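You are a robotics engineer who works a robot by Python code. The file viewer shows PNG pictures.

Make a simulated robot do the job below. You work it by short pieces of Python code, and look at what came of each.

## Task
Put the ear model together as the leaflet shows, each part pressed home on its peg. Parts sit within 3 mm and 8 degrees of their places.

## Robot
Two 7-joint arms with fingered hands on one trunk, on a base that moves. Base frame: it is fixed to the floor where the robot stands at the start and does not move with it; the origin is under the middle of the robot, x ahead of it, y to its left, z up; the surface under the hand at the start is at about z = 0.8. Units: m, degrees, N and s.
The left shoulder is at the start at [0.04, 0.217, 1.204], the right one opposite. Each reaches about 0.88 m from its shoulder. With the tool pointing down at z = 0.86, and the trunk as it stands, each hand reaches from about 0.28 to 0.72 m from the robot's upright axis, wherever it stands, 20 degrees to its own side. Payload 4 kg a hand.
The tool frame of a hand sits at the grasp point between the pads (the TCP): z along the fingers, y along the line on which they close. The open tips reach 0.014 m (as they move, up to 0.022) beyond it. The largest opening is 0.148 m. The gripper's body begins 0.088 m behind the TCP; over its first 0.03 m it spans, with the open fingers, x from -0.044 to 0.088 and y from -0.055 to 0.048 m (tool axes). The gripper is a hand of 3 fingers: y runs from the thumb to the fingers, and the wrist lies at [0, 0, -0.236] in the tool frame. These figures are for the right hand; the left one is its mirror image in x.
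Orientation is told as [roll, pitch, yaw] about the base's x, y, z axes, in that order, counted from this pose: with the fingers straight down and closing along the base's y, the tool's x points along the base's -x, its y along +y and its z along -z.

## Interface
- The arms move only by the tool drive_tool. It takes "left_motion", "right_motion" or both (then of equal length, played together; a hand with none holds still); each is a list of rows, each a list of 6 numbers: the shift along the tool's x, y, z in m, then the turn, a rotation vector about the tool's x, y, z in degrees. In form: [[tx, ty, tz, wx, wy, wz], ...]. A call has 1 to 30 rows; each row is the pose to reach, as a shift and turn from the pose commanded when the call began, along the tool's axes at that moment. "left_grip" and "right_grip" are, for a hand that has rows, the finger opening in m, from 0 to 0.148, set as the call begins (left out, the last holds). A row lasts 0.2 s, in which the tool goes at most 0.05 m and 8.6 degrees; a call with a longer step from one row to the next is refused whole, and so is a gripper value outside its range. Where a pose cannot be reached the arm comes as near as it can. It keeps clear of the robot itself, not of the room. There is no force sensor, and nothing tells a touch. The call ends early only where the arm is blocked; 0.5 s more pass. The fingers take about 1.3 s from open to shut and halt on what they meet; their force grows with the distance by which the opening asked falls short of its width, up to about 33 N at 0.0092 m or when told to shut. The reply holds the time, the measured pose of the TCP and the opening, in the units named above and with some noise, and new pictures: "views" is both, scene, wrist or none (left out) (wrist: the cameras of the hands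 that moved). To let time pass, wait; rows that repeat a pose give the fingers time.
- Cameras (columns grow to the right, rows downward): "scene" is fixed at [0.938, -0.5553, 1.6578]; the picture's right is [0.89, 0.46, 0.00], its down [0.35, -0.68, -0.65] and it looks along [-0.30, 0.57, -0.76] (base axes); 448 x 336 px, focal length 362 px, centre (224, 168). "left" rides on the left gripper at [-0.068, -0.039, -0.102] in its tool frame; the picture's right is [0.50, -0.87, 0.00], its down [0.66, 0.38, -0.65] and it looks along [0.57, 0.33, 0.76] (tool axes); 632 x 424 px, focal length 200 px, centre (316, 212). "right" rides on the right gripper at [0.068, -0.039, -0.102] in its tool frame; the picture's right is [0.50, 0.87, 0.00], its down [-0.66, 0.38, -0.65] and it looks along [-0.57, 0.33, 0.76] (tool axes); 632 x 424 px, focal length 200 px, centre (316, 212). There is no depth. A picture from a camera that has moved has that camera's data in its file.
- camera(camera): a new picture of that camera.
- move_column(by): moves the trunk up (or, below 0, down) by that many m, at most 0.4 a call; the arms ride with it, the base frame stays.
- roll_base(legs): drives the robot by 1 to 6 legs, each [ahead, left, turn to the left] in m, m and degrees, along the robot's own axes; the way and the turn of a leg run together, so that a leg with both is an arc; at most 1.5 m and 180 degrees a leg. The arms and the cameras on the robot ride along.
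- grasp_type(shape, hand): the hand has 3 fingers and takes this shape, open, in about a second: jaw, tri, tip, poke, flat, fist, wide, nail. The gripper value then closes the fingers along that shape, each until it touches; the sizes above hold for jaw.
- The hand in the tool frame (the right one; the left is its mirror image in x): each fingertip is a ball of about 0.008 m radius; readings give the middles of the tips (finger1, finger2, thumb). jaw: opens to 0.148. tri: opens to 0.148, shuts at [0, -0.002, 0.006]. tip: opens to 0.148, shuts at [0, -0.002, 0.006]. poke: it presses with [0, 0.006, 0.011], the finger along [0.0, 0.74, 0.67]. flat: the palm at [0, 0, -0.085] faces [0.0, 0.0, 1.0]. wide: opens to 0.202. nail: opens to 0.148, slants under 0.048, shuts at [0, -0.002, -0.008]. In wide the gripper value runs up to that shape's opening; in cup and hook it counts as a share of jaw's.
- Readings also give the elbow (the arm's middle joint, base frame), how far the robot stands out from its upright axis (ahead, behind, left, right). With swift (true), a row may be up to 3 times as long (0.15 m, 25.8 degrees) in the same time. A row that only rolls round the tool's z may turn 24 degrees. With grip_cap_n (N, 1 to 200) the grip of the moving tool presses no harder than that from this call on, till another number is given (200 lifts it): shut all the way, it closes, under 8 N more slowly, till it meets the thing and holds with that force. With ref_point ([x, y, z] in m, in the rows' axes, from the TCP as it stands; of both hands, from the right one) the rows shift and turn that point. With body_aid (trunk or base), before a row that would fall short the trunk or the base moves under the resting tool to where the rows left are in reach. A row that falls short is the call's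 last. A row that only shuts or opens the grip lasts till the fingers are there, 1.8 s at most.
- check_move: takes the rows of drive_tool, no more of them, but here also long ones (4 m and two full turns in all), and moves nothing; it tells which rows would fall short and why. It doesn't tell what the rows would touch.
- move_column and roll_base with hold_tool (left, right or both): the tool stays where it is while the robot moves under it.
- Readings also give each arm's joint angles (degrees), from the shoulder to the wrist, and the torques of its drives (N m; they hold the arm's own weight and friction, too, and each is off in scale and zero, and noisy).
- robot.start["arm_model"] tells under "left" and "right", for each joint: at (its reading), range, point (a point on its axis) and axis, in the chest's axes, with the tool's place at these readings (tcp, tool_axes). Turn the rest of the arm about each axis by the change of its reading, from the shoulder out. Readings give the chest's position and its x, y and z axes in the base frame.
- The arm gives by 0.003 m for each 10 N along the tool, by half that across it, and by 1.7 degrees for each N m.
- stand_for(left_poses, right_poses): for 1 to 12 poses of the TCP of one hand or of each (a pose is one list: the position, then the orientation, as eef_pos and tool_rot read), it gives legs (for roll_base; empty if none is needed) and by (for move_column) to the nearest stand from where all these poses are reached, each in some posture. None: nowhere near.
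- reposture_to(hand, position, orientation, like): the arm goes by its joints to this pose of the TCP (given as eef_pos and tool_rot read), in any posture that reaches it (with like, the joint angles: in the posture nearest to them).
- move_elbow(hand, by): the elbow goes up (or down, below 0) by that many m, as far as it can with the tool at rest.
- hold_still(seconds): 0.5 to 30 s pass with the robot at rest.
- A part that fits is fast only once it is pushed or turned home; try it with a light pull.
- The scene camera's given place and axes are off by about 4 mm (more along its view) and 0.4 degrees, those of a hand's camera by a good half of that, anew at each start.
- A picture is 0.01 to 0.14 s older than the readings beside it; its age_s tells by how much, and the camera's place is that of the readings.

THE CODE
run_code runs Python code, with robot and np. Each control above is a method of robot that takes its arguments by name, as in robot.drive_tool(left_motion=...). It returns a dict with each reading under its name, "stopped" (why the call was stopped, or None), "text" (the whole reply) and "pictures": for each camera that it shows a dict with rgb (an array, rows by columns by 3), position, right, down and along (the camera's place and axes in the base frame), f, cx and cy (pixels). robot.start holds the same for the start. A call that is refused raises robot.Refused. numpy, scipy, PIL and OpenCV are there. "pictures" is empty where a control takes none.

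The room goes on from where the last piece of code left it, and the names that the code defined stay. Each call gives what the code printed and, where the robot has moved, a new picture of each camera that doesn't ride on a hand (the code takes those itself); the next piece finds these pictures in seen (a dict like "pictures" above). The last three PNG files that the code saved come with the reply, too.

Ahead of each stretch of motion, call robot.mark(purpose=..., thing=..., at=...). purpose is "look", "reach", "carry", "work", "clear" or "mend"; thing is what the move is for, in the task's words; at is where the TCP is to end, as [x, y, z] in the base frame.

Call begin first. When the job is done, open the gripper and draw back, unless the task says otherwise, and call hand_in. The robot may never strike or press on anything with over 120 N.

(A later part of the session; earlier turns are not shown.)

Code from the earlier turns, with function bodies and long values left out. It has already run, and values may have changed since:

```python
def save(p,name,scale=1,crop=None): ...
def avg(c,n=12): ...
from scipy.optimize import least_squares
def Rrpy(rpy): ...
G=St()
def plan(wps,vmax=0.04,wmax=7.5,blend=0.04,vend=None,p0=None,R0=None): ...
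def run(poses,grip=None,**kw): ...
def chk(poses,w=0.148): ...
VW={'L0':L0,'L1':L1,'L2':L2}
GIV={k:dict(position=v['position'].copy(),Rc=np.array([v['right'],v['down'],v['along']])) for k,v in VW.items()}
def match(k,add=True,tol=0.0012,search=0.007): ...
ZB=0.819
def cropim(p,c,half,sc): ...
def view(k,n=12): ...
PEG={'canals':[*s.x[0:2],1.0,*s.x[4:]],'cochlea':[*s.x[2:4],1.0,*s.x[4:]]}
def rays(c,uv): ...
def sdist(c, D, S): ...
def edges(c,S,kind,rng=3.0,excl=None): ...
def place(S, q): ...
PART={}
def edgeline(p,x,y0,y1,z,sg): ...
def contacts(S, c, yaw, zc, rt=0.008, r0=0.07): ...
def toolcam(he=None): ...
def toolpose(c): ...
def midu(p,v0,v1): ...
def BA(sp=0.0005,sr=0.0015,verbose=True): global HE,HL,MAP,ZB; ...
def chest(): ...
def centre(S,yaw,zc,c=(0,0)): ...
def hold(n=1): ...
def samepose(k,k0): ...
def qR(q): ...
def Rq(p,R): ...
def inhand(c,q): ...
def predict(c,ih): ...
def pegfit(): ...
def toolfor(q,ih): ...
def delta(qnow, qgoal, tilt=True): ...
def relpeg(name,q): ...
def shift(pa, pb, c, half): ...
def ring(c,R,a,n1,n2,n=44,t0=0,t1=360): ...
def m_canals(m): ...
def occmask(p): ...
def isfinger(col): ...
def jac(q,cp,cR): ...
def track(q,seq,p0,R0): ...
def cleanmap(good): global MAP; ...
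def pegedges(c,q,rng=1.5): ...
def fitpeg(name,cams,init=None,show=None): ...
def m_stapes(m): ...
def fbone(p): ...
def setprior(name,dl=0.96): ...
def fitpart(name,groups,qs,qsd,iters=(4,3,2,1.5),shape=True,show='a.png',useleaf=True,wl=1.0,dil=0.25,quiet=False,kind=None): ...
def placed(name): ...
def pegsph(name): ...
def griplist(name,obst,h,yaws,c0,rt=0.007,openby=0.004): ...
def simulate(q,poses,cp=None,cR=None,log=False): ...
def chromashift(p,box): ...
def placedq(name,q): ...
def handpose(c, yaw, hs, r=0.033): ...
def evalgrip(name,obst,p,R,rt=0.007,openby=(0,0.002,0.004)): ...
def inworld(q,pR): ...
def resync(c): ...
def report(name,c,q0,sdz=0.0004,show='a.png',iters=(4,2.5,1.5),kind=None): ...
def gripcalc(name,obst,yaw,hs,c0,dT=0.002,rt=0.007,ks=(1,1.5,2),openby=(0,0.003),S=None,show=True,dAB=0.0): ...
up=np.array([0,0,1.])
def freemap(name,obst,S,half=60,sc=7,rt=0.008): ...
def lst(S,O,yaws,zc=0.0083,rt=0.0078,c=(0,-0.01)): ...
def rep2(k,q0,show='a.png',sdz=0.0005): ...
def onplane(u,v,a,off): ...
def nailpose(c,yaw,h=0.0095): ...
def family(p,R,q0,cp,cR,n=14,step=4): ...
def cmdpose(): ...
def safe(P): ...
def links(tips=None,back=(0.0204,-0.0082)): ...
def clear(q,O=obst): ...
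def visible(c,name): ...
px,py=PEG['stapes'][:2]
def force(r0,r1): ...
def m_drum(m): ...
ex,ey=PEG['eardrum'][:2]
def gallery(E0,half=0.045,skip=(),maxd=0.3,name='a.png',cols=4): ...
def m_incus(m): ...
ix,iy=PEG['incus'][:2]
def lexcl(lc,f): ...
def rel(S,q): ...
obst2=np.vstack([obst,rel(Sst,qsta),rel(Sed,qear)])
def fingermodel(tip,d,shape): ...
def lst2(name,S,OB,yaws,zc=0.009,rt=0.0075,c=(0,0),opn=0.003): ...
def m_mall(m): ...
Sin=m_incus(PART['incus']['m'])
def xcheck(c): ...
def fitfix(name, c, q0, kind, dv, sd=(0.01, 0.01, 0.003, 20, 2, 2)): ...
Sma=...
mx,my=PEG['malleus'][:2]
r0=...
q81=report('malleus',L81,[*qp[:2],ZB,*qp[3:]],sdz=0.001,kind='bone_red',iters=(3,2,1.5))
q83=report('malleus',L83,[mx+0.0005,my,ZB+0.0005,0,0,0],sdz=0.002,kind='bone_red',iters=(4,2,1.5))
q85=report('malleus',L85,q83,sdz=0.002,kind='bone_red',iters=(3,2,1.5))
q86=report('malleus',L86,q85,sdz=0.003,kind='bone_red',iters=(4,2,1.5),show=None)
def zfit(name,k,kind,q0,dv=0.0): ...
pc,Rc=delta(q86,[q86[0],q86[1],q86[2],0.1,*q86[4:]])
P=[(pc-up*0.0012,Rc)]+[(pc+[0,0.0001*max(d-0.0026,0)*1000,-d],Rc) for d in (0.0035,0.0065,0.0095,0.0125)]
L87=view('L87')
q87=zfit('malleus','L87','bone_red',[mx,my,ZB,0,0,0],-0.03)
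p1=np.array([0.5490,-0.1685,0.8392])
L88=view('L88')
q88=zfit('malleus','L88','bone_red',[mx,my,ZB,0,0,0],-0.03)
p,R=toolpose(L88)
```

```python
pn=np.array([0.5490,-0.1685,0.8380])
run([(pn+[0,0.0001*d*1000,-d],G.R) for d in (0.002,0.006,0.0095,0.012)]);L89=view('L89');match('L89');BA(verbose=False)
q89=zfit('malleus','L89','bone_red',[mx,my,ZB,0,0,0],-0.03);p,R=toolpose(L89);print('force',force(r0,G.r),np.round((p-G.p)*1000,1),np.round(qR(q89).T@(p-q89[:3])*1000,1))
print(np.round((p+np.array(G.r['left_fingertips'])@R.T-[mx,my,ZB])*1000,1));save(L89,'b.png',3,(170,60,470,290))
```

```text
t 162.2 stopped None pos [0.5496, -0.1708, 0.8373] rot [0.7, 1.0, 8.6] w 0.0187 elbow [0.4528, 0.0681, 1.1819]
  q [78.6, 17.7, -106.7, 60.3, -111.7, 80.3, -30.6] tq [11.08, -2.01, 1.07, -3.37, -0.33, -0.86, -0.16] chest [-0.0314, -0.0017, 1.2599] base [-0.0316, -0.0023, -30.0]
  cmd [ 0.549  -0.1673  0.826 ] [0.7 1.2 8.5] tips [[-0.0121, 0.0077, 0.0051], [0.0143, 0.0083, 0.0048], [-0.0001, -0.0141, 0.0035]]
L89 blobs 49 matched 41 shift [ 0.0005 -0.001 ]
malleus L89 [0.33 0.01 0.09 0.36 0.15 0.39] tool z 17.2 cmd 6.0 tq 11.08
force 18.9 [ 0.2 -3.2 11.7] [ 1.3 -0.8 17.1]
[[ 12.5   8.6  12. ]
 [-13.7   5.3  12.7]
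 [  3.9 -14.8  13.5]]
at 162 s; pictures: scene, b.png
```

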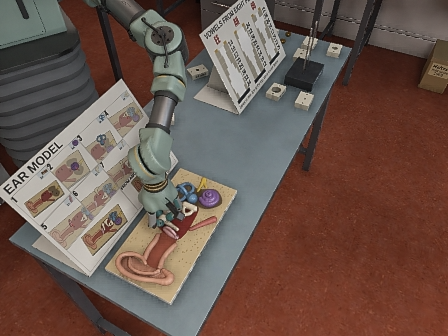

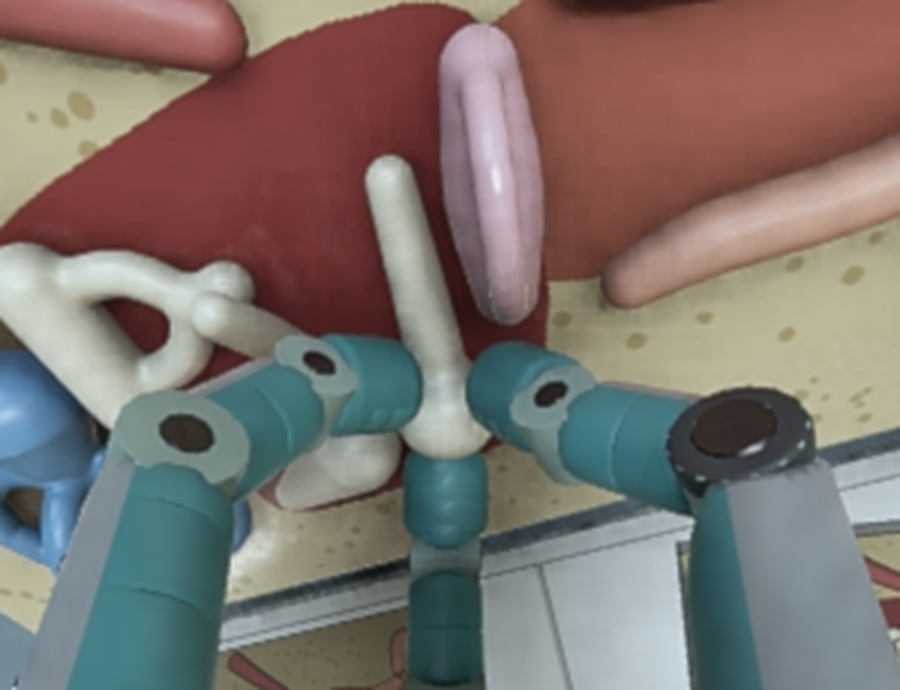

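```python
def outline_pts(k,name,q,kind):
    c=VW[k];c['occ']=occmask(c);return c,edges(c,place(PART[name]['fn'](PART[name]['m']),q),kind,1.5)
def fitfew(name,k,q0,kind,free,dv=-0.03):
    S=PART[name]['fn'](PART[name]['m']);c,E=outline_pts(k,name,q0,kind);D=rays(c,E);px_=((np.array(q0[:3])-c['position'])@c['along'])/c['f']
    sc=np.array([1e-3,1e-3,1e-3,1,1,1])
    def mk(x):
        q=np.array(q0,float);q[free]+=x*sc[free];return q
    f=lambda x:(sdist(c,D,place(S,mk(x))).min(1)-dv*px_)*1000
    s=least_squares(f,np.zeros(len(free)),loss='soft_l1',f_scale=0.1);return relpeg(name,mk(s.x)),round(float(np.sqrt(np.mean(s.fun**2))),3)
for k,q in (('L81',q81),('L83',q83),('L85',q85),('L87',q87),('L88',q88),('L89',q89)):
    q0=[mx+0.0004,my,ZB+0.0002,q[3],0,0]
    print(k,'z,yaw',*fitfew('malleus',k,q0,'bone_red',[2,3]),'| x,y,yaw',*fitfew('malleus',k,q0,'bone_red',[0,1,3]),'| drum',fitfew('eardrum',k,[ex+0.0003,ey,ZB+0.0003,0,0,0],'pink_red',[0,1],-0.1)[0][:2])
for k in ('L72','L73','L74'):
    q0=[ix+0.0007,iy+0.0003,ZB-0.0005,0,0.4,-1.4]
    print(k,'z,yaw',*fitfew('incus',k,q0,'bone_red',[2,3],0.2),'| x,y,yaw',*fitfew('incus',k,q0,'bone_red',[0,1,3],0.2),'| drum',fitfew('eardrum',k,[ex+0.0003,ey,ZB+0.0003,0,0,0],'pink_red',[0,1],-0.1)[0][:2])
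```

```text
L81 z,yaw [ 0.4   0.   -0.04  0.3   0.    0.  ] 0.117 | x,y,yaw [ 0.6   0.14  0.2  -0.    0.    0.  ] 0.077 | drum [0.31 0.21]
L83 z,yaw [ 0.4   0.   -0.14  0.19  0.    0.  ] 0.094 | x,y,yaw [ 0.58 -0.1   0.2   0.21  0.    0.  ] 0.085 | drum [0.37 0.18]
L85 z,yaw [ 0.4   0.   -0.11 -2.4   0.    0.  ] 0.101 | x,y,yaw [ 0.62  0.12  0.2  -2.7   0.    0.  ] 0.064 | drum [0.34 0.18]
L87 z,yaw [ 0.4   0.   -0.18  1.17  0.    0.  ] 0.065 | x,y,yaw [ 0.53 -0.09  0.2   1.19  0.    0.  ] 0.058 | drum [0.34 0.18]
L88 z,yaw [0.4  0.   2.19 0.56 0.   0.  ] 0.158 | x,y,yaw [0.   0.55 0.2  0.28 0.   0.  ] 0.078 | drum [0.32 0.21]
L89 z,yaw [0.4  0.   0.01 0.31 0.   0.  ] 0.067 | x,y,yaw [ 0.46 -0.02  0.2   0.29  0.    0.  ] 0.067 | drum [0.34 0.2 ]
L72 z,yaw [ 0.7   0.3   0.18  0.27  0.4  -1.4 ] 0.169 | x,y,yaw [ 0.07  0.58 -0.5  -0.25  0.4  -1.4 ] 0.192 | drum [0.27 0.25]
L73 z,yaw [ 0.7   0.3  -0.7   0.34  0.4  -1.4 ] 0.16 | x,y,yaw [ 0.75  0.57 -0.5  -0.08  0.4  -1.4 ] 0.102 | drum [0.25 0.28]
L74 z,yaw [ 0.7   0.3  -0.42  0.02  0.4  -1.4 ] 0.111 | x,y,yaw [ 0.63  0.32 -0.5  -0.01  0.4  -1.4 ] 0.109 | drum [0.26 0.27]
at 162 s; pictures: none, as the robot has not moved
```

```python
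p1=np.array([0.5493,-0.1688,0.8400])
run([((G.p+p1)/2,G.R),(p1-up*0.0025,G.R),(p1-up*0.001,G.R),(p1,G.R)]);L90=view('L90');match('L90');BA(verbose=False)
q90=zfit('malleus','L90','bone_red',[mx,my,ZB,0,0,0],-0.03);p,R=toolpose(L90);print('force',force(r0,G.r),np.round((p-G.p)*1000,1),np.round(qR(q90).T@(p-q90[:3])*1000,1))
q0=[mx+0.0004,my,ZB+0.0002,q90[3],0,0]
print('z,yaw',*fitfew('malleus','L90',q0,'bone_red',[2,3]),'| x,y,yaw',*fitfew('malleus','L90',q0,'bone_red',[0,1,3]),'| xyz',*fitfew('malleus','L90',q0,'bone_red',[0,1,2,3]))
```

```text
t 163.5 stopped None pos [0.5485, -0.1699, 0.8408] rot [0.9, 1.0, 8.6] w 0.017 elbow [0.4538, 0.0682, 1.1864]
  q [79.1, 17.9, -106.8, 60.9, -111.6, 80.7, -30.6] tq [22.65, -1.48, 5.22, -1.93, 0.16, -0.13, -0.07] chest [-0.031, -0.002, 1.2597] base [-0.0319, -0.0022, -30.0]
  cmd [ 0.5493 -0.1688  0.84  ] [0.7 1.2 8.5] tips [[-0.012, 0.007, 0.0054], [0.013, 0.008, 0.0046], [0.0, -0.014, 0.0051]]
L90 blobs 42 matched 39 shift [-0.     -0.0015]
malleus L90 [ 0.36 -0.08  1.9   0.14 -0.14 -0.72] tool z 20.5 cmd 20.0 tq 22.65
force -1.5 [-0.6 -1.5  1. ] [ 1.1 -0.6 18.6]
z,yaw [0.4  0.   2.29 0.03 0.   0.  ] 0.081 | x,y,yaw [-0.18  0.24  0.2   0.25  0.    0.  ] 0.135 | xyz [ 0.2  -0.05  1.97  0.21  0.    0.  ] 0.061
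at 163 s; pictures: scene
```

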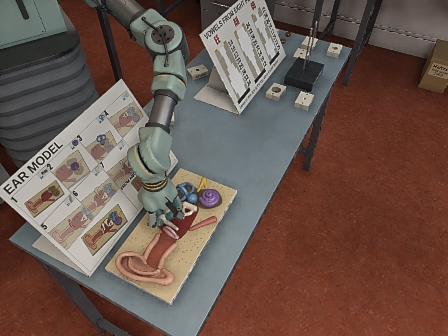

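```python
robot.mark(purpose='mend',thing='hammer',at=[mx,my,ZB+0.030])
IH=inhand(L90,q90)
p1=G.p+up*0.011
run(plan([(p1,G.R)],vmax=0.006));r0=G.r;L91=view('L91');match('L91');BA(verbose=False)
qp=predict(L91,IH);q91=zfit('malleus','L91','bone_red',qp,-0.03);p,R=toolpose(L91);print(relpeg('malleus',qp),np.round((p-G.p)*1000,1),np.round(qR(q91).T@(p-q91[:3])*1000,1))
save(L91,'b.png',4,(200,60,440,280))
```

```text
t 164.6 stopped None pos [0.5488, -0.1709, 0.8514] rot [0.8, 1.1, 8.5] w 0.0171 elbow [0.4527, 0.0676, 1.1922]
  q [80.3, 18.4, -106.9, 62.3, -111.5, 81.6, -30.2] tq [22.4, -1.12, 5.23, -2.41, -0.04, -0.12, -0.16] chest [-0.0311, -0.002, 1.2597] base [-0.0318, -0.0022, -30.0]
  cmd [ 0.5493 -0.1688  0.851 ] [0.7 1.2 8.5] tips [[-0.012, 0.007, 0.0054], [0.0133, 0.0069, 0.0048], [0.0, -0.014, 0.0051]]
L91 blobs 59 matched 51 shift [-0.     -0.0005]
malleus L91 [ 0.09 -0.82 12.68  0.   -0.6  -0.72] tool z 31.3 cmd 31.0 tq 22.4
[-0.04 -0.62 12.71  0.16 -0.18 -0.7 ] [-1.  -2.   0.8] [ 0.9 -0.5 18.6]
at 165 s; pictures: scene, b.png
```

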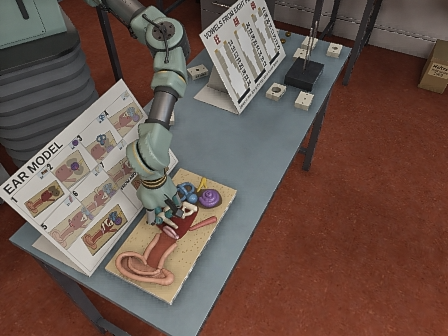

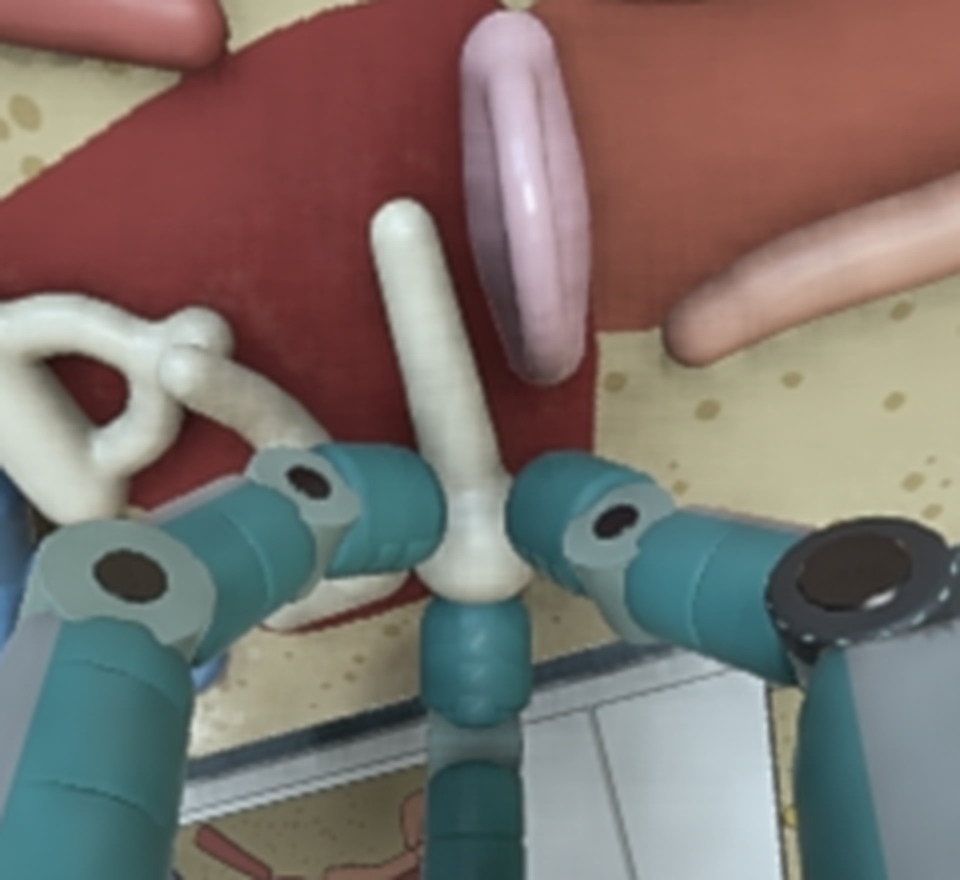

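```python
p1=G.p+[0.0002,0.0006,0]
run([(p1-up*d,G.R) for d in (0.002,0.005,0.0075,0.010,0.0116)]);L92=view('L92');match('L92');BA(verbose=False)
qp=predict(L92,IH);q92=zfit('malleus','L92','bone_red',qp,-0.03);p,R=toolpose(L92);print(relpeg('malleus',qp),'force',force(r0,G.r),np.round((p-G.p)*1000,1),np.round(qR(q92).T@(p-q92[:3])*1000,1))
```

```text
t 165.9 stopped None pos [0.5485, -0.1704, 0.8405] rot [0.9, 1.0, 8.4] w 0.0173 elbow [0.4527, 0.0673, 1.1864]
  q [79.1, 18.0, -106.9, 60.9, -111.5, 80.6, -30.6] tq [21.22, -2.19, 5.47, -2.66, 0.04, -0.23, -0.21] chest [-0.0311, -0.002, 1.2597] base [-0.0318, -0.0022, -30.0]
  cmd [ 0.5495 -0.1682  0.8394] [0.7 1.2 8.5] tips [[-0.012, 0.007, 0.0054], [0.0129, 0.0083, 0.0052], [0.0, -0.014, 0.0051]]
L92 blobs 43 matched 41 shift [-0.0005 -0.    ]
malleus L92 [ 0.46  0.16  1.83  0.09 -0.37 -0.15] tool z 20.6 cmd 19.4 tq 21.22
[ 0.62  0.29  1.94  0.15 -0.19 -0.71] force 1.6 [-0.6 -1.7  1.5] [ 1.  -0.5 18.7]
at 166 s; pictures: scene
```

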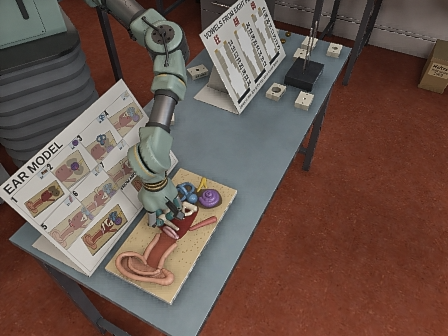

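```python
robot.mark(purpose='work',thing='hammer',at=[mx,my,ZB+0.018])
pn=G.p-up*0.0016
run([(pn+[0,0.0001*d*1000,-d],G.R) for d in (0.001,0.004,0.007,0.009,0.009)]);L93=view('L93');match('L93');BA(verbose=False)
q93=zfit('malleus','L93','bone_red',[mx,my,ZB,0,0,0],-0.03);p,R=toolpose(L93);print('force',force(r0,G.r),np.round((p-G.p)*1000,1),np.round(qR(q93).T@(p-q93[:3])*1000,1))
p1=pn+[0,-0.0002,0.0019]
run([((G.p+p1)/2,G.R),(p1-up*0.0025,G.R),(p1-up*0.001,G.R),(p1,G.R)]);L94=view('L94');match('L94');BA(verbose=False)
q94=zfit('malleus','L94','bone_red',[mx,my,ZB,0,0,0],-0.03);p,R=toolpose(L94);print('force',force(r0,G.r),np.round((p-G.p)*1000,1),np.round(qR(q94).T@(p-q94[:3])*1000,1))
q0=[mx+0.0004,my,ZB+0.0002,q94[3],0,0];print('xyz',*fitfew('malleus','L94',q0,'bone_red',[0,1,2,3]))
```

```text
t 167.0 stopped None pos [0.5496, -0.1701, 0.8391] rot [0.7, 0.8, 8.6] w 0.0186 elbow [0.4535, 0.0686, 1.1853]
  q [78.8, 17.8, -106.9, 60.6, -111.7, 80.3, -30.4] tq [12.96, -1.49, 1.73, -2.32, -0.09, -0.73, -0.14] chest [-0.0313, -0.0019, 1.2599] base [-0.0316, -0.0023, -30.0]
  cmd [ 0.5495 -0.1673  0.8288] [0.7 1.2 8.5] tips [[-0.012, 0.007, 0.0054], [0.0134, 0.0074, 0.0051], [-0.0004, -0.0145, 0.0036]]
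L93 blobs 43 matched 39 shift [-0. -0.]
malleus L93 [0.57 0.14 0.43 0.1  0.19 0.47] tool z 18.3 cmd 8.8 tq 12.96
force 16.8 [ 0.2 -2.7  9.8] [ 1.5 -0.5 17.9]
t 168.4 stopped None pos [0.5504, -0.1694, 0.8403] rot [0.9, 1.0, 8.6] w 0.0173 elbow [0.456, 0.0693, 1.1832]
  q [79.1, 17.8, -107.0, 60.7, -111.5, 80.6, -30.7] tq [22.96, -1.94, 5.89, -2.73, 0.27, -0.16, -0.12] chest [-0.031, -0.0022, 1.2597] base [-0.0319, -0.0022, -30.0]
  cmd [ 0.5495 -0.1684  0.8397] [0.7 1.2 8.5] tips [[-0.012, 0.007, 0.0054], [0.0129, 0.0068, 0.0047], [-0.0004, -0.0145, 0.0036]]
L94 blobs 49 matched 47 shift [-0.      0.0005]
malleus L94 [0.55 0.07 0.48 0.16 0.02 0.61] tool z 19.6 cmd 19.7 tq 22.96
force -1.3 [-0.2 -1.5  0.3] [ 1.  -0.3 19.1]
xyz [0.7  0.09 0.46 0.01 0.   0.  ] 0.056
at 168 s; pictures: scene
```

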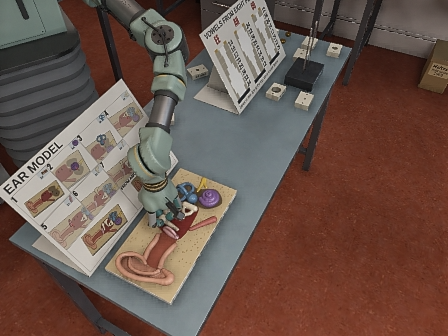

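```python
def multi(name,ks,kind,z,yaw=0,show=None,free6=True):
    cs=[VW[k] for k in ks]
    for c in cs: c['occ']=occmask(c)
    q0=[*PEG[name][:2],ZB+z,yaw]+([0,0] if free6 else [])
    q,=fitpart(name,[cs],[q0],[[0.01,0.01,0.003 if free6 else 0.0001,20,3,3][:len(q0)]],iters=(3,2,1.5),shape=False,kind=kind,show=show,quiet=True);return relpeg(name,q)
for ks in (['L19'],['L20'],['L21'],['L25'],['L46'],['L47'],['L48'],['L49'],['L50'],['L54'],['L63'],['L67'],['L73']):
    try: print('canals',ks,multi('canals',ks,'canals',0.0,free6=False))
    except Exception as e: print(ks,type(e))
for ks in (['L11'],['L13'],['L17'],['L21'],['L25'],['L46'],['L47'],['L48'],['L49'],['L50'],['L54']):
    try: print('cochlea',ks,multi('cochlea',ks,'cochlea',0.0,free6=False))
    except Exception as e: print(ks,type(e))
```

```text
canals ['L19'] [1.88 0.9  0.05 0.34]
canals ['L20'] [1.8  0.97 0.05 0.35]
canals ['L21'] [ 1.65  0.87 -0.03  0.33]
canals ['L25'] [ 1.12 -0.83 -0.   -0.97]
canals ['L46'] [ 1.75  0.03  0.01 -0.56]
canals ['L47'] [ 1.83  0.12 -0.1  -0.4 ]
canals ['L48'] [ 1.68  0.17 -0.11 -0.44]
canals ['L49'] [ 1.76  0.46 -0.08 -0.11]
canals ['L50'] [ 1.81  0.58 -0.1   0.18]
canals ['L54'] [ 1.74  0.04 -0.12 -0.01]
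canals ['L63'] [ 1.71  0.3  -0.06  0.5 ]
canals ['L67'] [ 1.59 -0.06 -0.09  0.24]
canals ['L73'] [ 1.69 -0.05 -0.14  0.39]
cochlea ['L11'] [ 0.7   0.12  0.01 -0.45]
cochlea ['L13'] [ 0.79  0.32  0.01 -0.31]
cochlea ['L17'] [0.7  0.21 0.01 0.17]
cochlea ['L21'] [0.76 0.18 0.   0.35]
cochlea ['L25'] [0.65 0.19 0.   6.75]
cochlea ['L46'] [0.68 0.25 0.01 1.87]
cochlea ['L47'] [0.69 0.3  0.01 5.68]
cochlea ['L48'] [ 0.82  0.2   0.02 -0.68]
cochlea ['L49'] [0.77 0.22 0.02 0.79]
cochlea ['L50'] [0.73 0.25 0.01 2.03]
cochlea ['L54'] [0.87 0.17 0.   0.04]
at 168 s; pictures: none, as the robot has not moved
```

```python
obst4=np.vstack([obst2[np.linalg.norm(obst2[:,:2]-[mx,my],axis=1)>0.008],rel(Sma,[mx+0.0003,my,0,0])])
for zc in (0.0115,0.014):
    print(zc);GI2=lst2('incus',Sin,obst4,range(38,70,4),zc=zc,rt=0.007,opn=0.004)
for ks in (['L73'],['L74'],['L73','L74'],['L78'],['L91'],['L94'],['L78','L91','L94']):
    cs=[VW[k] for k in ks]
    q,=fitpart('incus',[cs],[[ix,iy,ZB-0.0005,0,0.4,-1.4]],[[0.002,0.002,0.0003,5,0.3,1.5]],iters=(2,1.5),shape=False,kind='bone_red',show='a.png',quiet=True);print(ks,relpeg('incus',q))
```

```text
0.0115
38 [0.4 0.5] r 18.9 ( 12,-14) s  -7 u 14 cl -5.0 -5.3/-5.2 -5.3 | (  8, 18) s -22 u 16 cl 11.3  8.9/ 3.1  1.4 | (-18, -2) s   4 u 12 cl 11.9 14.2/11.9 14.2
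42 [0.6 0.7] r 19.2 ( 13,-14) s -11 u 15 cl -3.5 -3.5/-3.5 -3.5 | (  7, 19) s -29 u 18 cl 11.6  9.3/ 4.5  3.3 | (-18, -3) s   0 u 11 cl 10.9 13.2/10.9 13.2
46 [0.9 1. ] r 19.6 ( 15,-13) s -15 u 18 cl -1.8 -1.4/-1.8 -1.7 | (  6, 20) s -32 u 19 cl 10.4  8.0/ 3.8  2.6 | (-18, -4) s  -3 u 10 cl 10.0 12.1/10.0 12.1
50 [1.2 1.3] r 20.0 ( 17,-12) s -36 u 24 cl -0.1  0.6/-0.1 -0.4 | (  5, 21) s -34 u 20 cl  9.3  6.8/ 2.9  1.7 | (-18, -6) s  -3 u 10 cl  8.9 10.9/ 8.9 10.9
54 [2.  1.1] r 20.6 ( 19,-11) s -41 u 26 cl  1.9  2.6/ 1.9  1.0 | (  4, 21) s -36 u 20 cl  8.8  6.2/ 2.4  1.2 | (-17, -7) s  -1 u 10 cl  7.2  9.0/ 7.2  9.0
58 [2.9 0.8] r 21.3 ( 21,-10) s -40 u 27 cl  3.9  3.9/ 3.3  2.5 | (  4, 22) s -41 u 21 cl  8.2  5.5/ 1.9  0.7 | (-16, -9) s   1 u 10 cl  5.3  7.0/ 5.3  7.0
62 [4.  0.5] r 22.0 ( 24,-10) s -48 u 29 cl  6.2  5.2/ 4.9  4.2 | (  3, 22) s -47 u 22 cl  7.8  5.1/ 1.6  0.4 | (-15,-11) s   4 u 10 cl  3.1  4.7/ 3.1  4.7
66 [5.4 0.2] r 22.6 ( 26, -9) s -51 u 31 cl  7.5  6.8/ 6.7  6.1 | (  3, 23) s -50 u 23 cl  7.6  4.8/ 1.5  0.3 | (-13,-13) s   8 u 10 cl  0.6  2.0/ 0.6  2.0
0.014
38 [0.3 0.4] r 18.1 ( 11,-14) s  -5 u 21 cl -4.2 -4.7/-4.3 -4.7 | (  7, 17) s -19 u 24 cl 13.6 11.2/ 5.3  3.6 | (-18, -2) s   1 u 19 cl 11.8 14.1/11.8 14.1
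42 [0.4 0.6] r 18.3 ( 13,-13) s  -7 u 22 cl -2.8 -3.0/-2.8 -3.0 | (  6, 18) s -26 u 26 cl 13.8 11.4/ 6.6  5.3 | (-17, -3) s  -2 u 18 cl 10.9 13.1/10.9 13.1
46 [0.6 0.8] r 18.6 ( 14,-12) s -11 u 25 cl -1.3 -1.2/-1.3 -1.2 | (  5, 19) s -29 u 28 cl 12.7 10.2/ 6.3  5.2 | (-17, -4) s  -3 u 18 cl 10.0 12.0/10.0 12.0
50 [0.9 1.1] r 19.0 ( 15,-11) s -14 u 27 cl  0.2  0.7/ 0.2  0.7 | (  4, 20) s -32 u 29 cl 11.7  9.1/ 5.5  4.3 | (-17, -5) s  -3 u 18 cl  9.1 10.9/ 9.1 10.9
54 [1.2 1.4] r 19.4 ( 17,-10) s -36 u 36 cl  2.0  2.7/ 2.0  2.7 | (  3, 21) s -35 u 30 cl 11.0  8.3/ 4.8  3.6 | (-16, -6) s  -3 u 18 cl  8.0  9.7/ 8.0  9.7
58 [2.  1.2] r 20.1 ( 19, -9) s -41 u 38 cl  3.7  4.9/ 3.7  4.6 | (  3, 21) s -40 u 32 cl 10.4  7.7/ 4.4  3.2 | (-16, -8) s  -1 u 18 cl  6.4  7.9/ 6.4  7.9
62 [2.9 1. ] r 20.7 ( 21, -9) s -46 u 40 cl  5.7  6.8/ 5.7  6.2 | (  2, 22) s -42 u 32 cl 10.0  7.3/ 4.1  2.9 | (-15,-10) s   1 u 18 cl  4.5  5.9/ 4.5  5.9
66 [4.  0.8] r 21.4 ( 24, -8) s -49 u 43 cl  8.0  8.2/ 8.0  7.9 | (  2, 22) s -48 u 33 cl  9.6  6.9/ 3.9  2.7 | (-13,-12) s   4 u 18 cl  2.3  3.6/ 2.3  3.6
['L73'] [ 0.82  0.55 -0.46 -0.1   0.48 -1.87]
['L74'] [ 0.66  0.33 -0.45 -0.1   0.48 -1.84]
['L73', 'L74'] [ 0.84  0.46 -0.36 -0.08  0.47 -1.73]
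['L78'] [ 0.35  0.26 -0.46 -0.74  0.37 -1.01]
['L91'] [ 0.15  0.68 -0.51 -1.7   0.42 -1.29]
['L94'] [ 0.47  0.09 -0.42 -0.37  0.38 -0.88]
['L78', 'L91', 'L94'] [ 0.37  0.18 -0.48 -0.58  0.36 -0.99]
at 168 s; pictures: a.png
```

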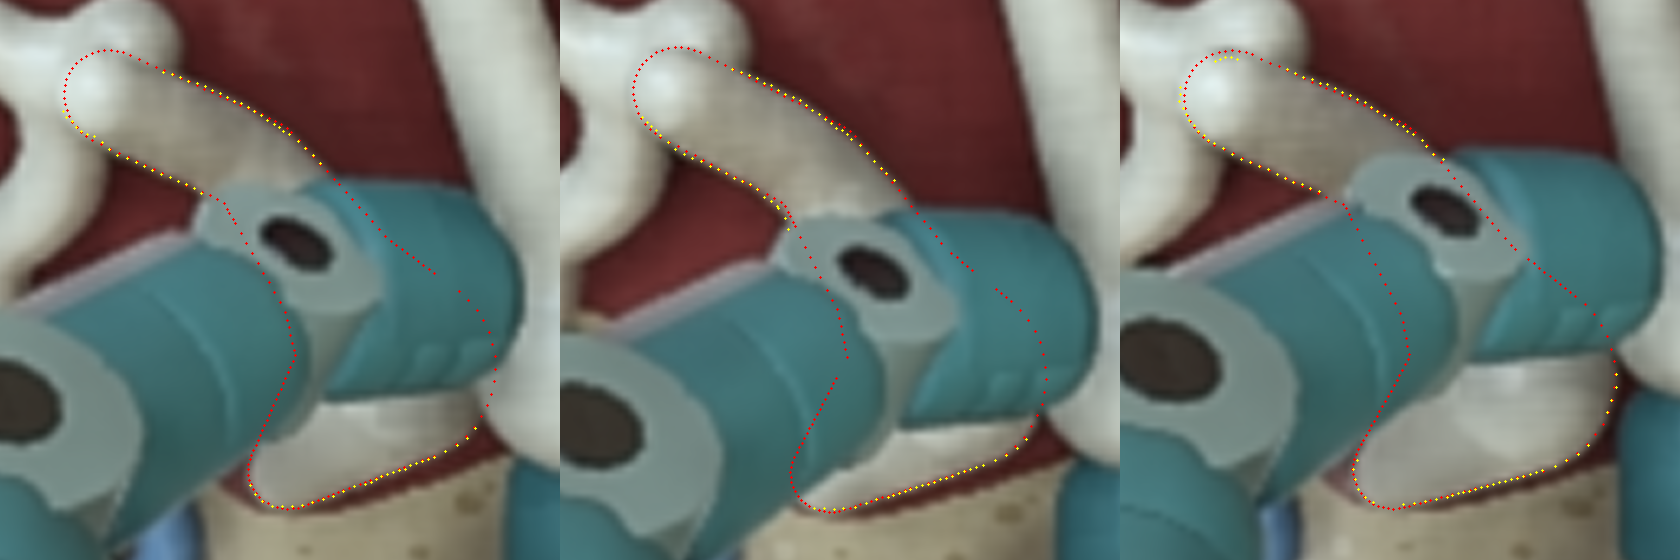

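```python
pt,Rt=toolpose(L94);off=G.p-pt+[0,0,-0.0006];print(off)
robot.mark(purpose='clear',thing='hammer',at=[mx,my,ZB+0.04])
p1=G.p-up*0.0025
run([(p1,G.R)])
GT=np.array([ix+0.0004+0.0024,iy+0.0002+0.001,ZB-0.0004+0.0175])+off;RT=Rrpy([0,0,56])
P=hold(2)+plan([(p1+up*0.021,G.R),(GT+up*0.021,RT),(GT+up*0.015,RT)],vmax=0.012,wmax=8.2,blend=0.005)
print(np.round([p for p,R in P],4).tolist())
if safe(P):
    run(P,0.030);L95=view('L95');match('L95');BA(verbose=False)
    q95=zfit('malleus','L95','bone_red',[mx,my,ZB,0,0,0],-0.03);qi95=zfit('incus','L95','bone_red',[ix,iy,ZB,0,0,0],0.2)
    p,R=toolpose(L95);print(np.round((p-[ix,iy,ZB])*1000,1),np.round((p-G.p)*1000,1));save(L95,'b.png',4,(200,60,440,280))
```

```text
[ 0.00024441  0.00146597 -0.00086109]
t 169.0 stopped None pos [0.5503, -0.1696, 0.8401] rot [0.9, 1.0, 8.6] w 0.0164 elbow [0.4557, 0.0679, 1.182]
  q [79.0, 17.8, -106.9, 60.6, -111.5, 80.6, -30.7] tq [21.42, -2.08, 4.83, -2.51, 0.08, -0.41, -0.11] chest [-0.0311, -0.0021, 1.2597] base [-0.0318, -0.0022, -30.0]
  cmd [ 0.5495 -0.1684  0.8372] [0.7 1.2 8.5] tips [[-0.012, 0.007, 0.0054], [0.0138, 0.007, 0.0047], [0.0002, -0.0144, 0.0051]]
[[0.5495, -0.1684, 0.8372], [0.5495, -0.1684, 0.8372], [0.5495, -0.1684, 0.8408], [0.5495, -0.1684, 0.8517], [0.5493, -0.1653, 0.8579], [0.5491, -0.1611, 0.858], [0.5489, -0.1569, 0.8579], [0.5486, -0.1527, 0.8578], [0.5484, -0.1485, 0.8577], [0.5482, -0.1443, 0.8576], [0.548, -0.1416, 0.8543], [0.548, -0.1416, 0.8516]]
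t 172.6 stopped None pos [0.5479, -0.1441, 0.8525] rot [0.2, 0.0, 55.9] w 0.0292 elbow [0.4616, 0.1058, 1.1853]
  q [78.7, 24.1, -102.9, 70.2, -118.0, 83.1, 19.8] tq [20.79, -1.68, 5.71, -2.76, -0.02, -0.27, -0.16] chest [-0.0311, -0.0022, 1.2597] base [-0.0318, -0.0022, -30.0]
  cmd [ 0.548  -0.1416  0.8516] [ 0.  0. 56.] tips [[-0.0198, 0.0118, 0.006], [0.0205, 0.0113, 0.0062], [0.0003, -0.0233, 0.0069]]
L95 blobs 81 matched 71 shift [-0.     0.001]
malleus L95 [ 0.41  0.51  0.12 -0.3  -0.69  0.07] tool z 32.4 cmd 31.6 tq 20.79
incus L95 [ 0.87  0.49  0.16  0.18 -0.1  -0.71] tool z 32.4 cmd 31.6 tq 20.79
[ 2.9  0.3 32.4] [-0.1 -2.4  1.2]
at 173 s; pictures: scene, b.png
```

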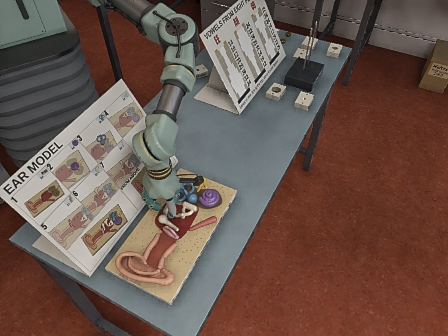

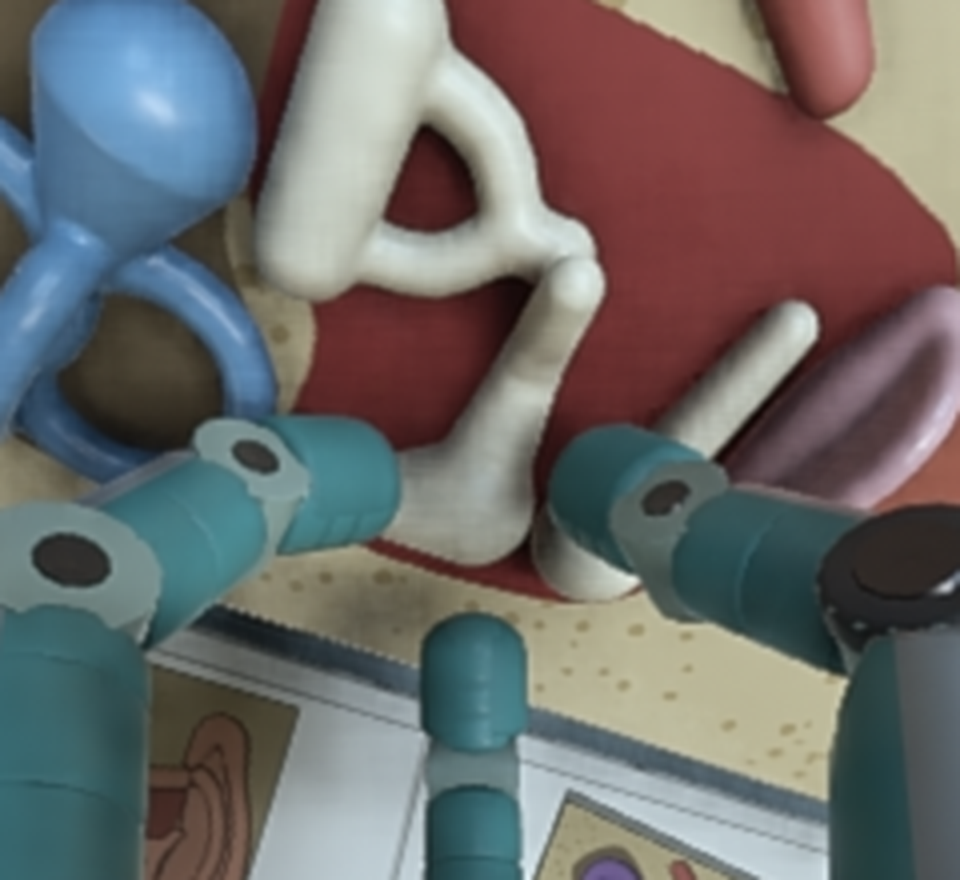

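```python
robot.mark(purpose='reach',thing='anvil',at=[ix+0.003,iy+0.001,ZB+0.017])
p1=G.p+[0,0.0011,-0.0152]
P=plan([(G.p+[0,0.0011,-0.004],G.R),(p1,G.R)],vmax=0.007,blend=0.003)
run(P,0.034);r0=G.r;L96=view('L96');match('L96');BA(verbose=False)
qi96=zfit('incus','L96','bone_red',qi95,0.2);p,R=toolpose(L96);print(np.round((p-[ix,iy,ZB])*1000,1),np.round((p-G.p)*1000,1))
run(hold(1),0.0,grip_cap_n=8);L97=view('L97');match('L97');BA(verbose=False)
qi97=zfit('incus','L97','bone_red',qi96,0.2);p,R=toolpose(L97);print(np.round((p+np.array(G.r['left_fingertips'])@R.T-[ix,iy,ZB])*1000,1),np.round((p-G.p)*1000,1))
save(np.hstack([cropim(c,(330,180),80,4) for c in (L96,L97)]),'b.png')
```

```text
t 174.0 stopped None pos [0.5466, -0.1425, 0.836] rot [0.2, -0.1, 55.9] w 0.0341 elbow [0.4615, 0.1067, 1.1782]
  q [77.0, 23.8, -103.0, 69.2, -118.5, 81.6, 20.1] tq [20.24, -1.52, 5.55, -2.29, -0.04, -0.27, -0.08] chest [-0.0311, -0.0022, 1.2597] base [-0.0318, -0.0022, -30.0]
  cmd [ 0.548  -0.1405  0.8364] [ 0.  0. 56.] tips [[-0.0209, 0.0122, 0.0068], [0.022, 0.0122, 0.0056], [0.0001, -0.0254, 0.0064]]
L96 blobs 70 matched 65 shift [-0.      0.0015]
incus L96 [ 1.02  0.56  0.08  0.29  0.2  -0.88] tool z 16.0 cmd 16.4 tq 20.24
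[ 1.5  2.6 16. ] [-1.5 -1.1  0.1]
t 175.0 stopped None pos [0.5468, -0.1427, 0.836] rot [0.1, -0.1, 55.8] w 0.0255 elbow [0.4569, 0.1046, 1.1775]
  q [77.0, 23.8, -103.0, 69.2, -118.5, 81.6, 20.1] tq [20.9, -1.14, 5.31, -2.2, 0.06, -0.08, -0.05] chest [-0.0311, -0.0022, 1.2597] base [-0.0318, -0.0022, -30.0]
  cmd [ 0.548  -0.1405  0.8364] [ 0.  0. 56.] tips [[-0.017, 0.0083, 0.0063], [0.0165, 0.0093, 0.0058], [0.0004, -0.0223, 0.0059]]
L97 blobs 70 matched 65 shift [-0.      0.0015]
incus L97 [ 1.19  0.6   0.26  0.35  0.01 -1.08] tool z 16.0 cmd 16.4 tq 20.9
[[  4.4  21.1   9.8]
 [-15.2  -6.   10.2]
 [ 20.  -10.4  10.1]] [-1.3 -1.4  0.1]
at 175 s; pictures: scene, b.png
```

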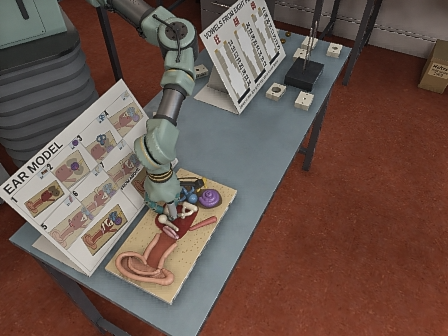

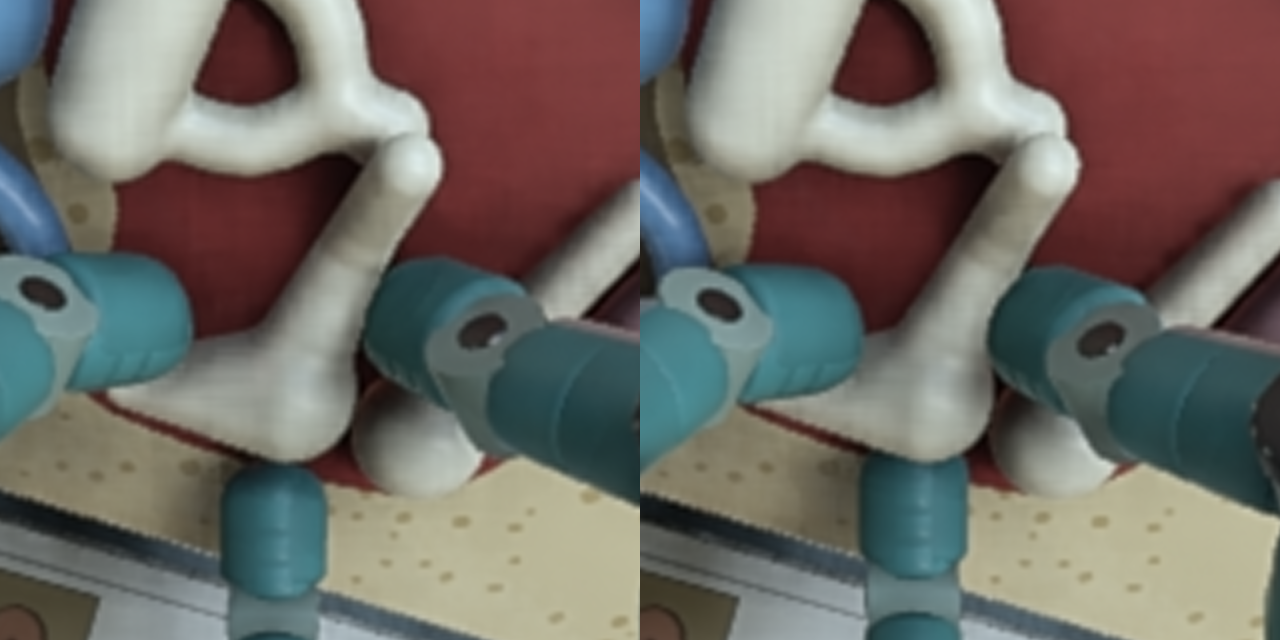

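```python
pt,Rt=toolpose(L97);off=G.p-pt+[-0.0005,0.0005,-0.0007]
pm=np.array([mx+0.0003,my,ZB+0.0279])+off
p0=G.p.copy()
robot.mark(purpose='clear',thing='anvil',at=[float(x) for x in p0+up*0.024])
run(hold(2)+plan([(p0+up*0.022,G.R),((p0+pm)/2*[1,1,0]+up*(p0[2]+0.024),G.R)],vmax=0.012,blend=0.005),0.032,grip_cap_n=20)
robot.mark(purpose='work',thing='hammer',at=[float(x) for x in pm-off])
run(plan([(pm+up*0.010,G.R),(pm+up*0.004,G.R)],vmax=0.008,blend=0.003),0.004);r0=G.r
L98=view('L98');match('L98');BA(verbose=False);p,R=toolpose(L98);print(np.round((p-[mx,my,ZB])*1000,1),np.round((p+np.array(G.r['left_fingertips'])@R.T-[mx,my,ZB])*1000,1),np.round((p-G.p)*1000,1))
save(L98,'b.png',4,(200,60,440,280))
```

```text
t 177.3 stopped None pos [0.549, -0.1552, 0.8626] rot [0.2, 0.0, 55.9] w 0.0317 elbow [0.4633, 0.0948, 1.1918]
  q [79.6, 22.6, -102.8, 68.9, -117.5, 84.1, 19.4] tq [21.31, -1.61, 5.92, -2.46, -0.12, -0.13, -0.05] chest [-0.0311, -0.0022, 1.2597] base [-0.0318, -0.0022, -30.0]
  cmd [ 0.5483 -0.1541  0.8604] [ 0.  0. 56.] tips [[-0.0211, 0.0114, 0.0062], [0.0204, 0.0111, 0.0051], [-0.0006, -0.0237, 0.0068]]
t 178.9 stopped None pos [0.5478, -0.168, 0.852] rot [0.2, -0.1, 55.9] w 0.0046 elbow [0.456, 0.0782, 1.1829]
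  q [78.6, 19.9, -102.7, 64.9, -117.1, 83.7, 18.4] tq [21.1, -1.57, 5.45, -1.79, -0.1, -0.2, -0.05] chest [-0.0311, -0.0022, 1.2597] base [-0.0318, -0.0022, -30.0]
  cmd [ 0.5486 -0.1678  0.8516] [ 0.  0. 56.] tips [[-0.006, 0.0038, 0.0038], [0.0064, 0.0028, 0.0058], [0.0002, -0.0075, 0.0053]]
L98 blobs 63 matched 56 shift [ 0.001  -0.0005]
[ 0.3  0.7 32.3] [[ 0.5  7.8 28.5]
 [-5.6 -3.  26.5]
 [ 6.4 -3.7 26.9]] [-0.8 -1.2  1.2]
at 179 s; pictures: scene, b.png
```

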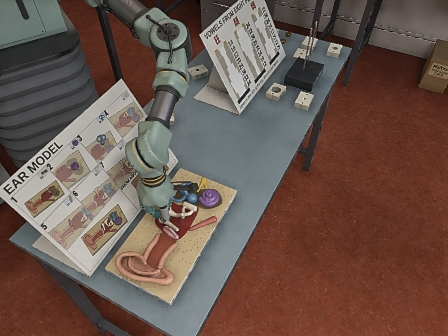

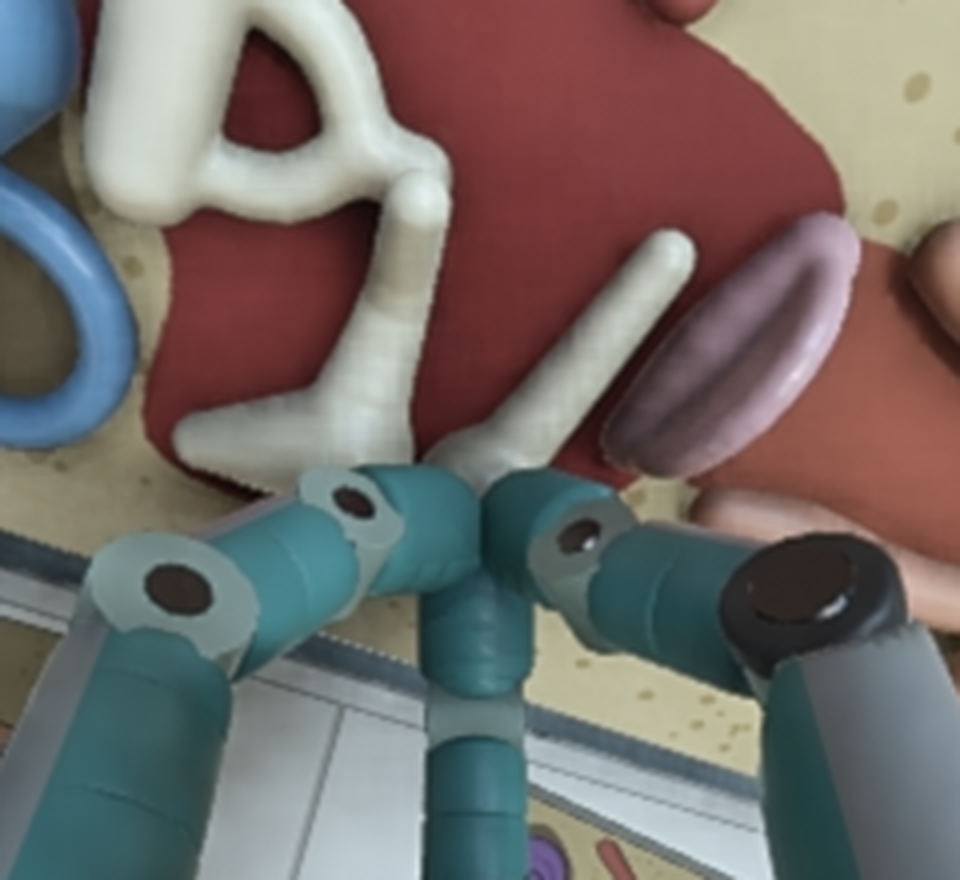

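```python
p0=G.p.copy()
run([(p0+[0,-0.0003+0.0001*max(d-0.004,0)*1000,-d],G.R) for d in (0.003,0.006,0.009,0.0115)])
L99=view('L99');match('L99');BA(verbose=False);p,R=toolpose(L99);print('force',force(r0,G.r),np.round((p+np.array(G.r['left_fingertips'])@R.T-[mx,my,ZB])*1000,1),np.round((p-G.p)*1000,1))
for k in ('L98','L99'): print(k,fitfew('malleus',k,[mx+0.0004,my+0.0003,ZB+0.0002,0,0,0],'bone_red',[0,1,3]))
pe=np.array([0.57,-0.02,1.02])
P=plan([(p0+up*0.03,G.R),(pe,30)],vmax=0.04,blend=0.04);chk(P,0.148);print(simulate(G.r['left_joint angles'],P)[::2])
```

```text
t 180.5 stopped None pos [0.5488, -0.1705, 0.8492] rot [0.1, 0.1, 55.9] w 0.006 elbow [0.4541, 0.0762, 1.1823]
  q [78.1, 19.6, -102.6, 64.1, -117.0, 83.3, 18.1] tq [13.5, -2.03, 2.09, -3.65, -0.58, -0.97, -0.12] chest [-0.0313, -0.0017, 1.2598] base [-0.0316, -0.0023, -30.0]
  cmd [ 0.5486 -0.1673  0.8401] [ 0.  0. 56.] tips [[-0.0093, 0.0042, 0.005], [0.0081, 0.0053, 0.0053], [0.0001, -0.01, 0.0056]]
L99 blobs 59 matched 53 shift [-0.0005  0.001 ]
force 13.8 [[ 2.6 10.3 24. ]
 [-8.1 -3.5 23.7]
 [ 9.1 -5.5 23.4]] [-0.2 -2.1  9.5]
L98 (array([ 0.56,  0.32,  0.2 , -0.14,  0.  ,  0.  ]), 0.149)
L99 (array([ 0.73,  0.51,  0.2 , -0.15,  0.  ,  0.  ]), 0.142)
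8 every row is in reach
left fingertips at the last pose, as now bent (base frame): [[0.574, -0.012, 1.016], [0.56, -0.02, 1.016], [0.574, -0.029, 1.016]]
min leaflet clearance 0.022190908210734182
(array([ 100.05446767,   44.62821756, -107.53396908,   90.26681201,
       -111.46013322,   95.40978281,  -15.03162581]), np.float64(0.09975409543868777))
at 180 s; pictures: scene
```

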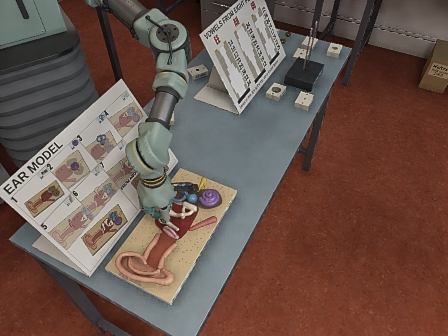

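```python
pe=np.array([0.58,-0.07,1.0])
robot.mark(purpose='clear',thing='hammer',at=[float(x) for x in pe])
run(plan([(G.p+[0.004,0.002,0.055],G.R)],vmax=0.025))
P=plan([(pe,45)],vmax=0.04);chk(P,0.12)
if safe(P):
    run(P,0.12);L100=view('L100');match('L100');BA(verbose=False);save(L100,'a.png',2)
    save(avg('scene',8),'b.png',2.5)
```

```text
t 181.8 stopped None pos [0.5511, -0.1667, 0.8951] rot [0.1, 0.0, 55.9] w 0.0049 elbow [0.4643, 0.09, 1.2112]
  q [83.2, 21.8, -102.7, 69.0, -116.1, 87.4, 18.2] tq [22.65, -1.2, 5.64, -2.23, -0.04, -0.09, -0.09] chest [-0.031, -0.0019, 1.2597] base [-0.0319, -0.0022, -30.0]
  cmd [ 0.5526 -0.1653  0.8951] [ 0.  0. 56.] tips [[-0.0093, 0.0042, 0.005], [0.0081, 0.0044, 0.0056], [-0.0001, -0.0101, 0.0054]]
6 every row is in reach
left fingertips at the last pose, as now bent (base frame): [[0.582, -0.061, 0.996], [0.57, -0.073, 0.995], [0.586, -0.078, 0.995]]
min leaflet clearance 0.06140641169943447
t 183.6 stopped None pos [0.5783, -0.0712, 1.0009] rot [0.2, 0.0, 45.1] w 0.1206 elbow [0.4745, 0.1868, 1.287]
  q [96.1, 37.2, -105.1, 82.8, -112.3, 95.0, 0.8] tq [20.45, -1.57, 5.87, -3.47, -0.01, -0.13, -0.12] chest [-0.0311, -0.002, 1.2597] base [-0.0318, -0.0023, -30.0]
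  cmd [ 0.58 -0.07  1.  ] [ 0.  0. 45.] tips [[-0.0599, 0.0333, 0.0056], [0.0591, 0.0338, 0.006], [-0.0004, -0.0685, 0.0065]]
L100 blobs 132 matched 122 shift [0.0005 0.0005]
at 184 s; pictures: scene, a.png, b.png
```

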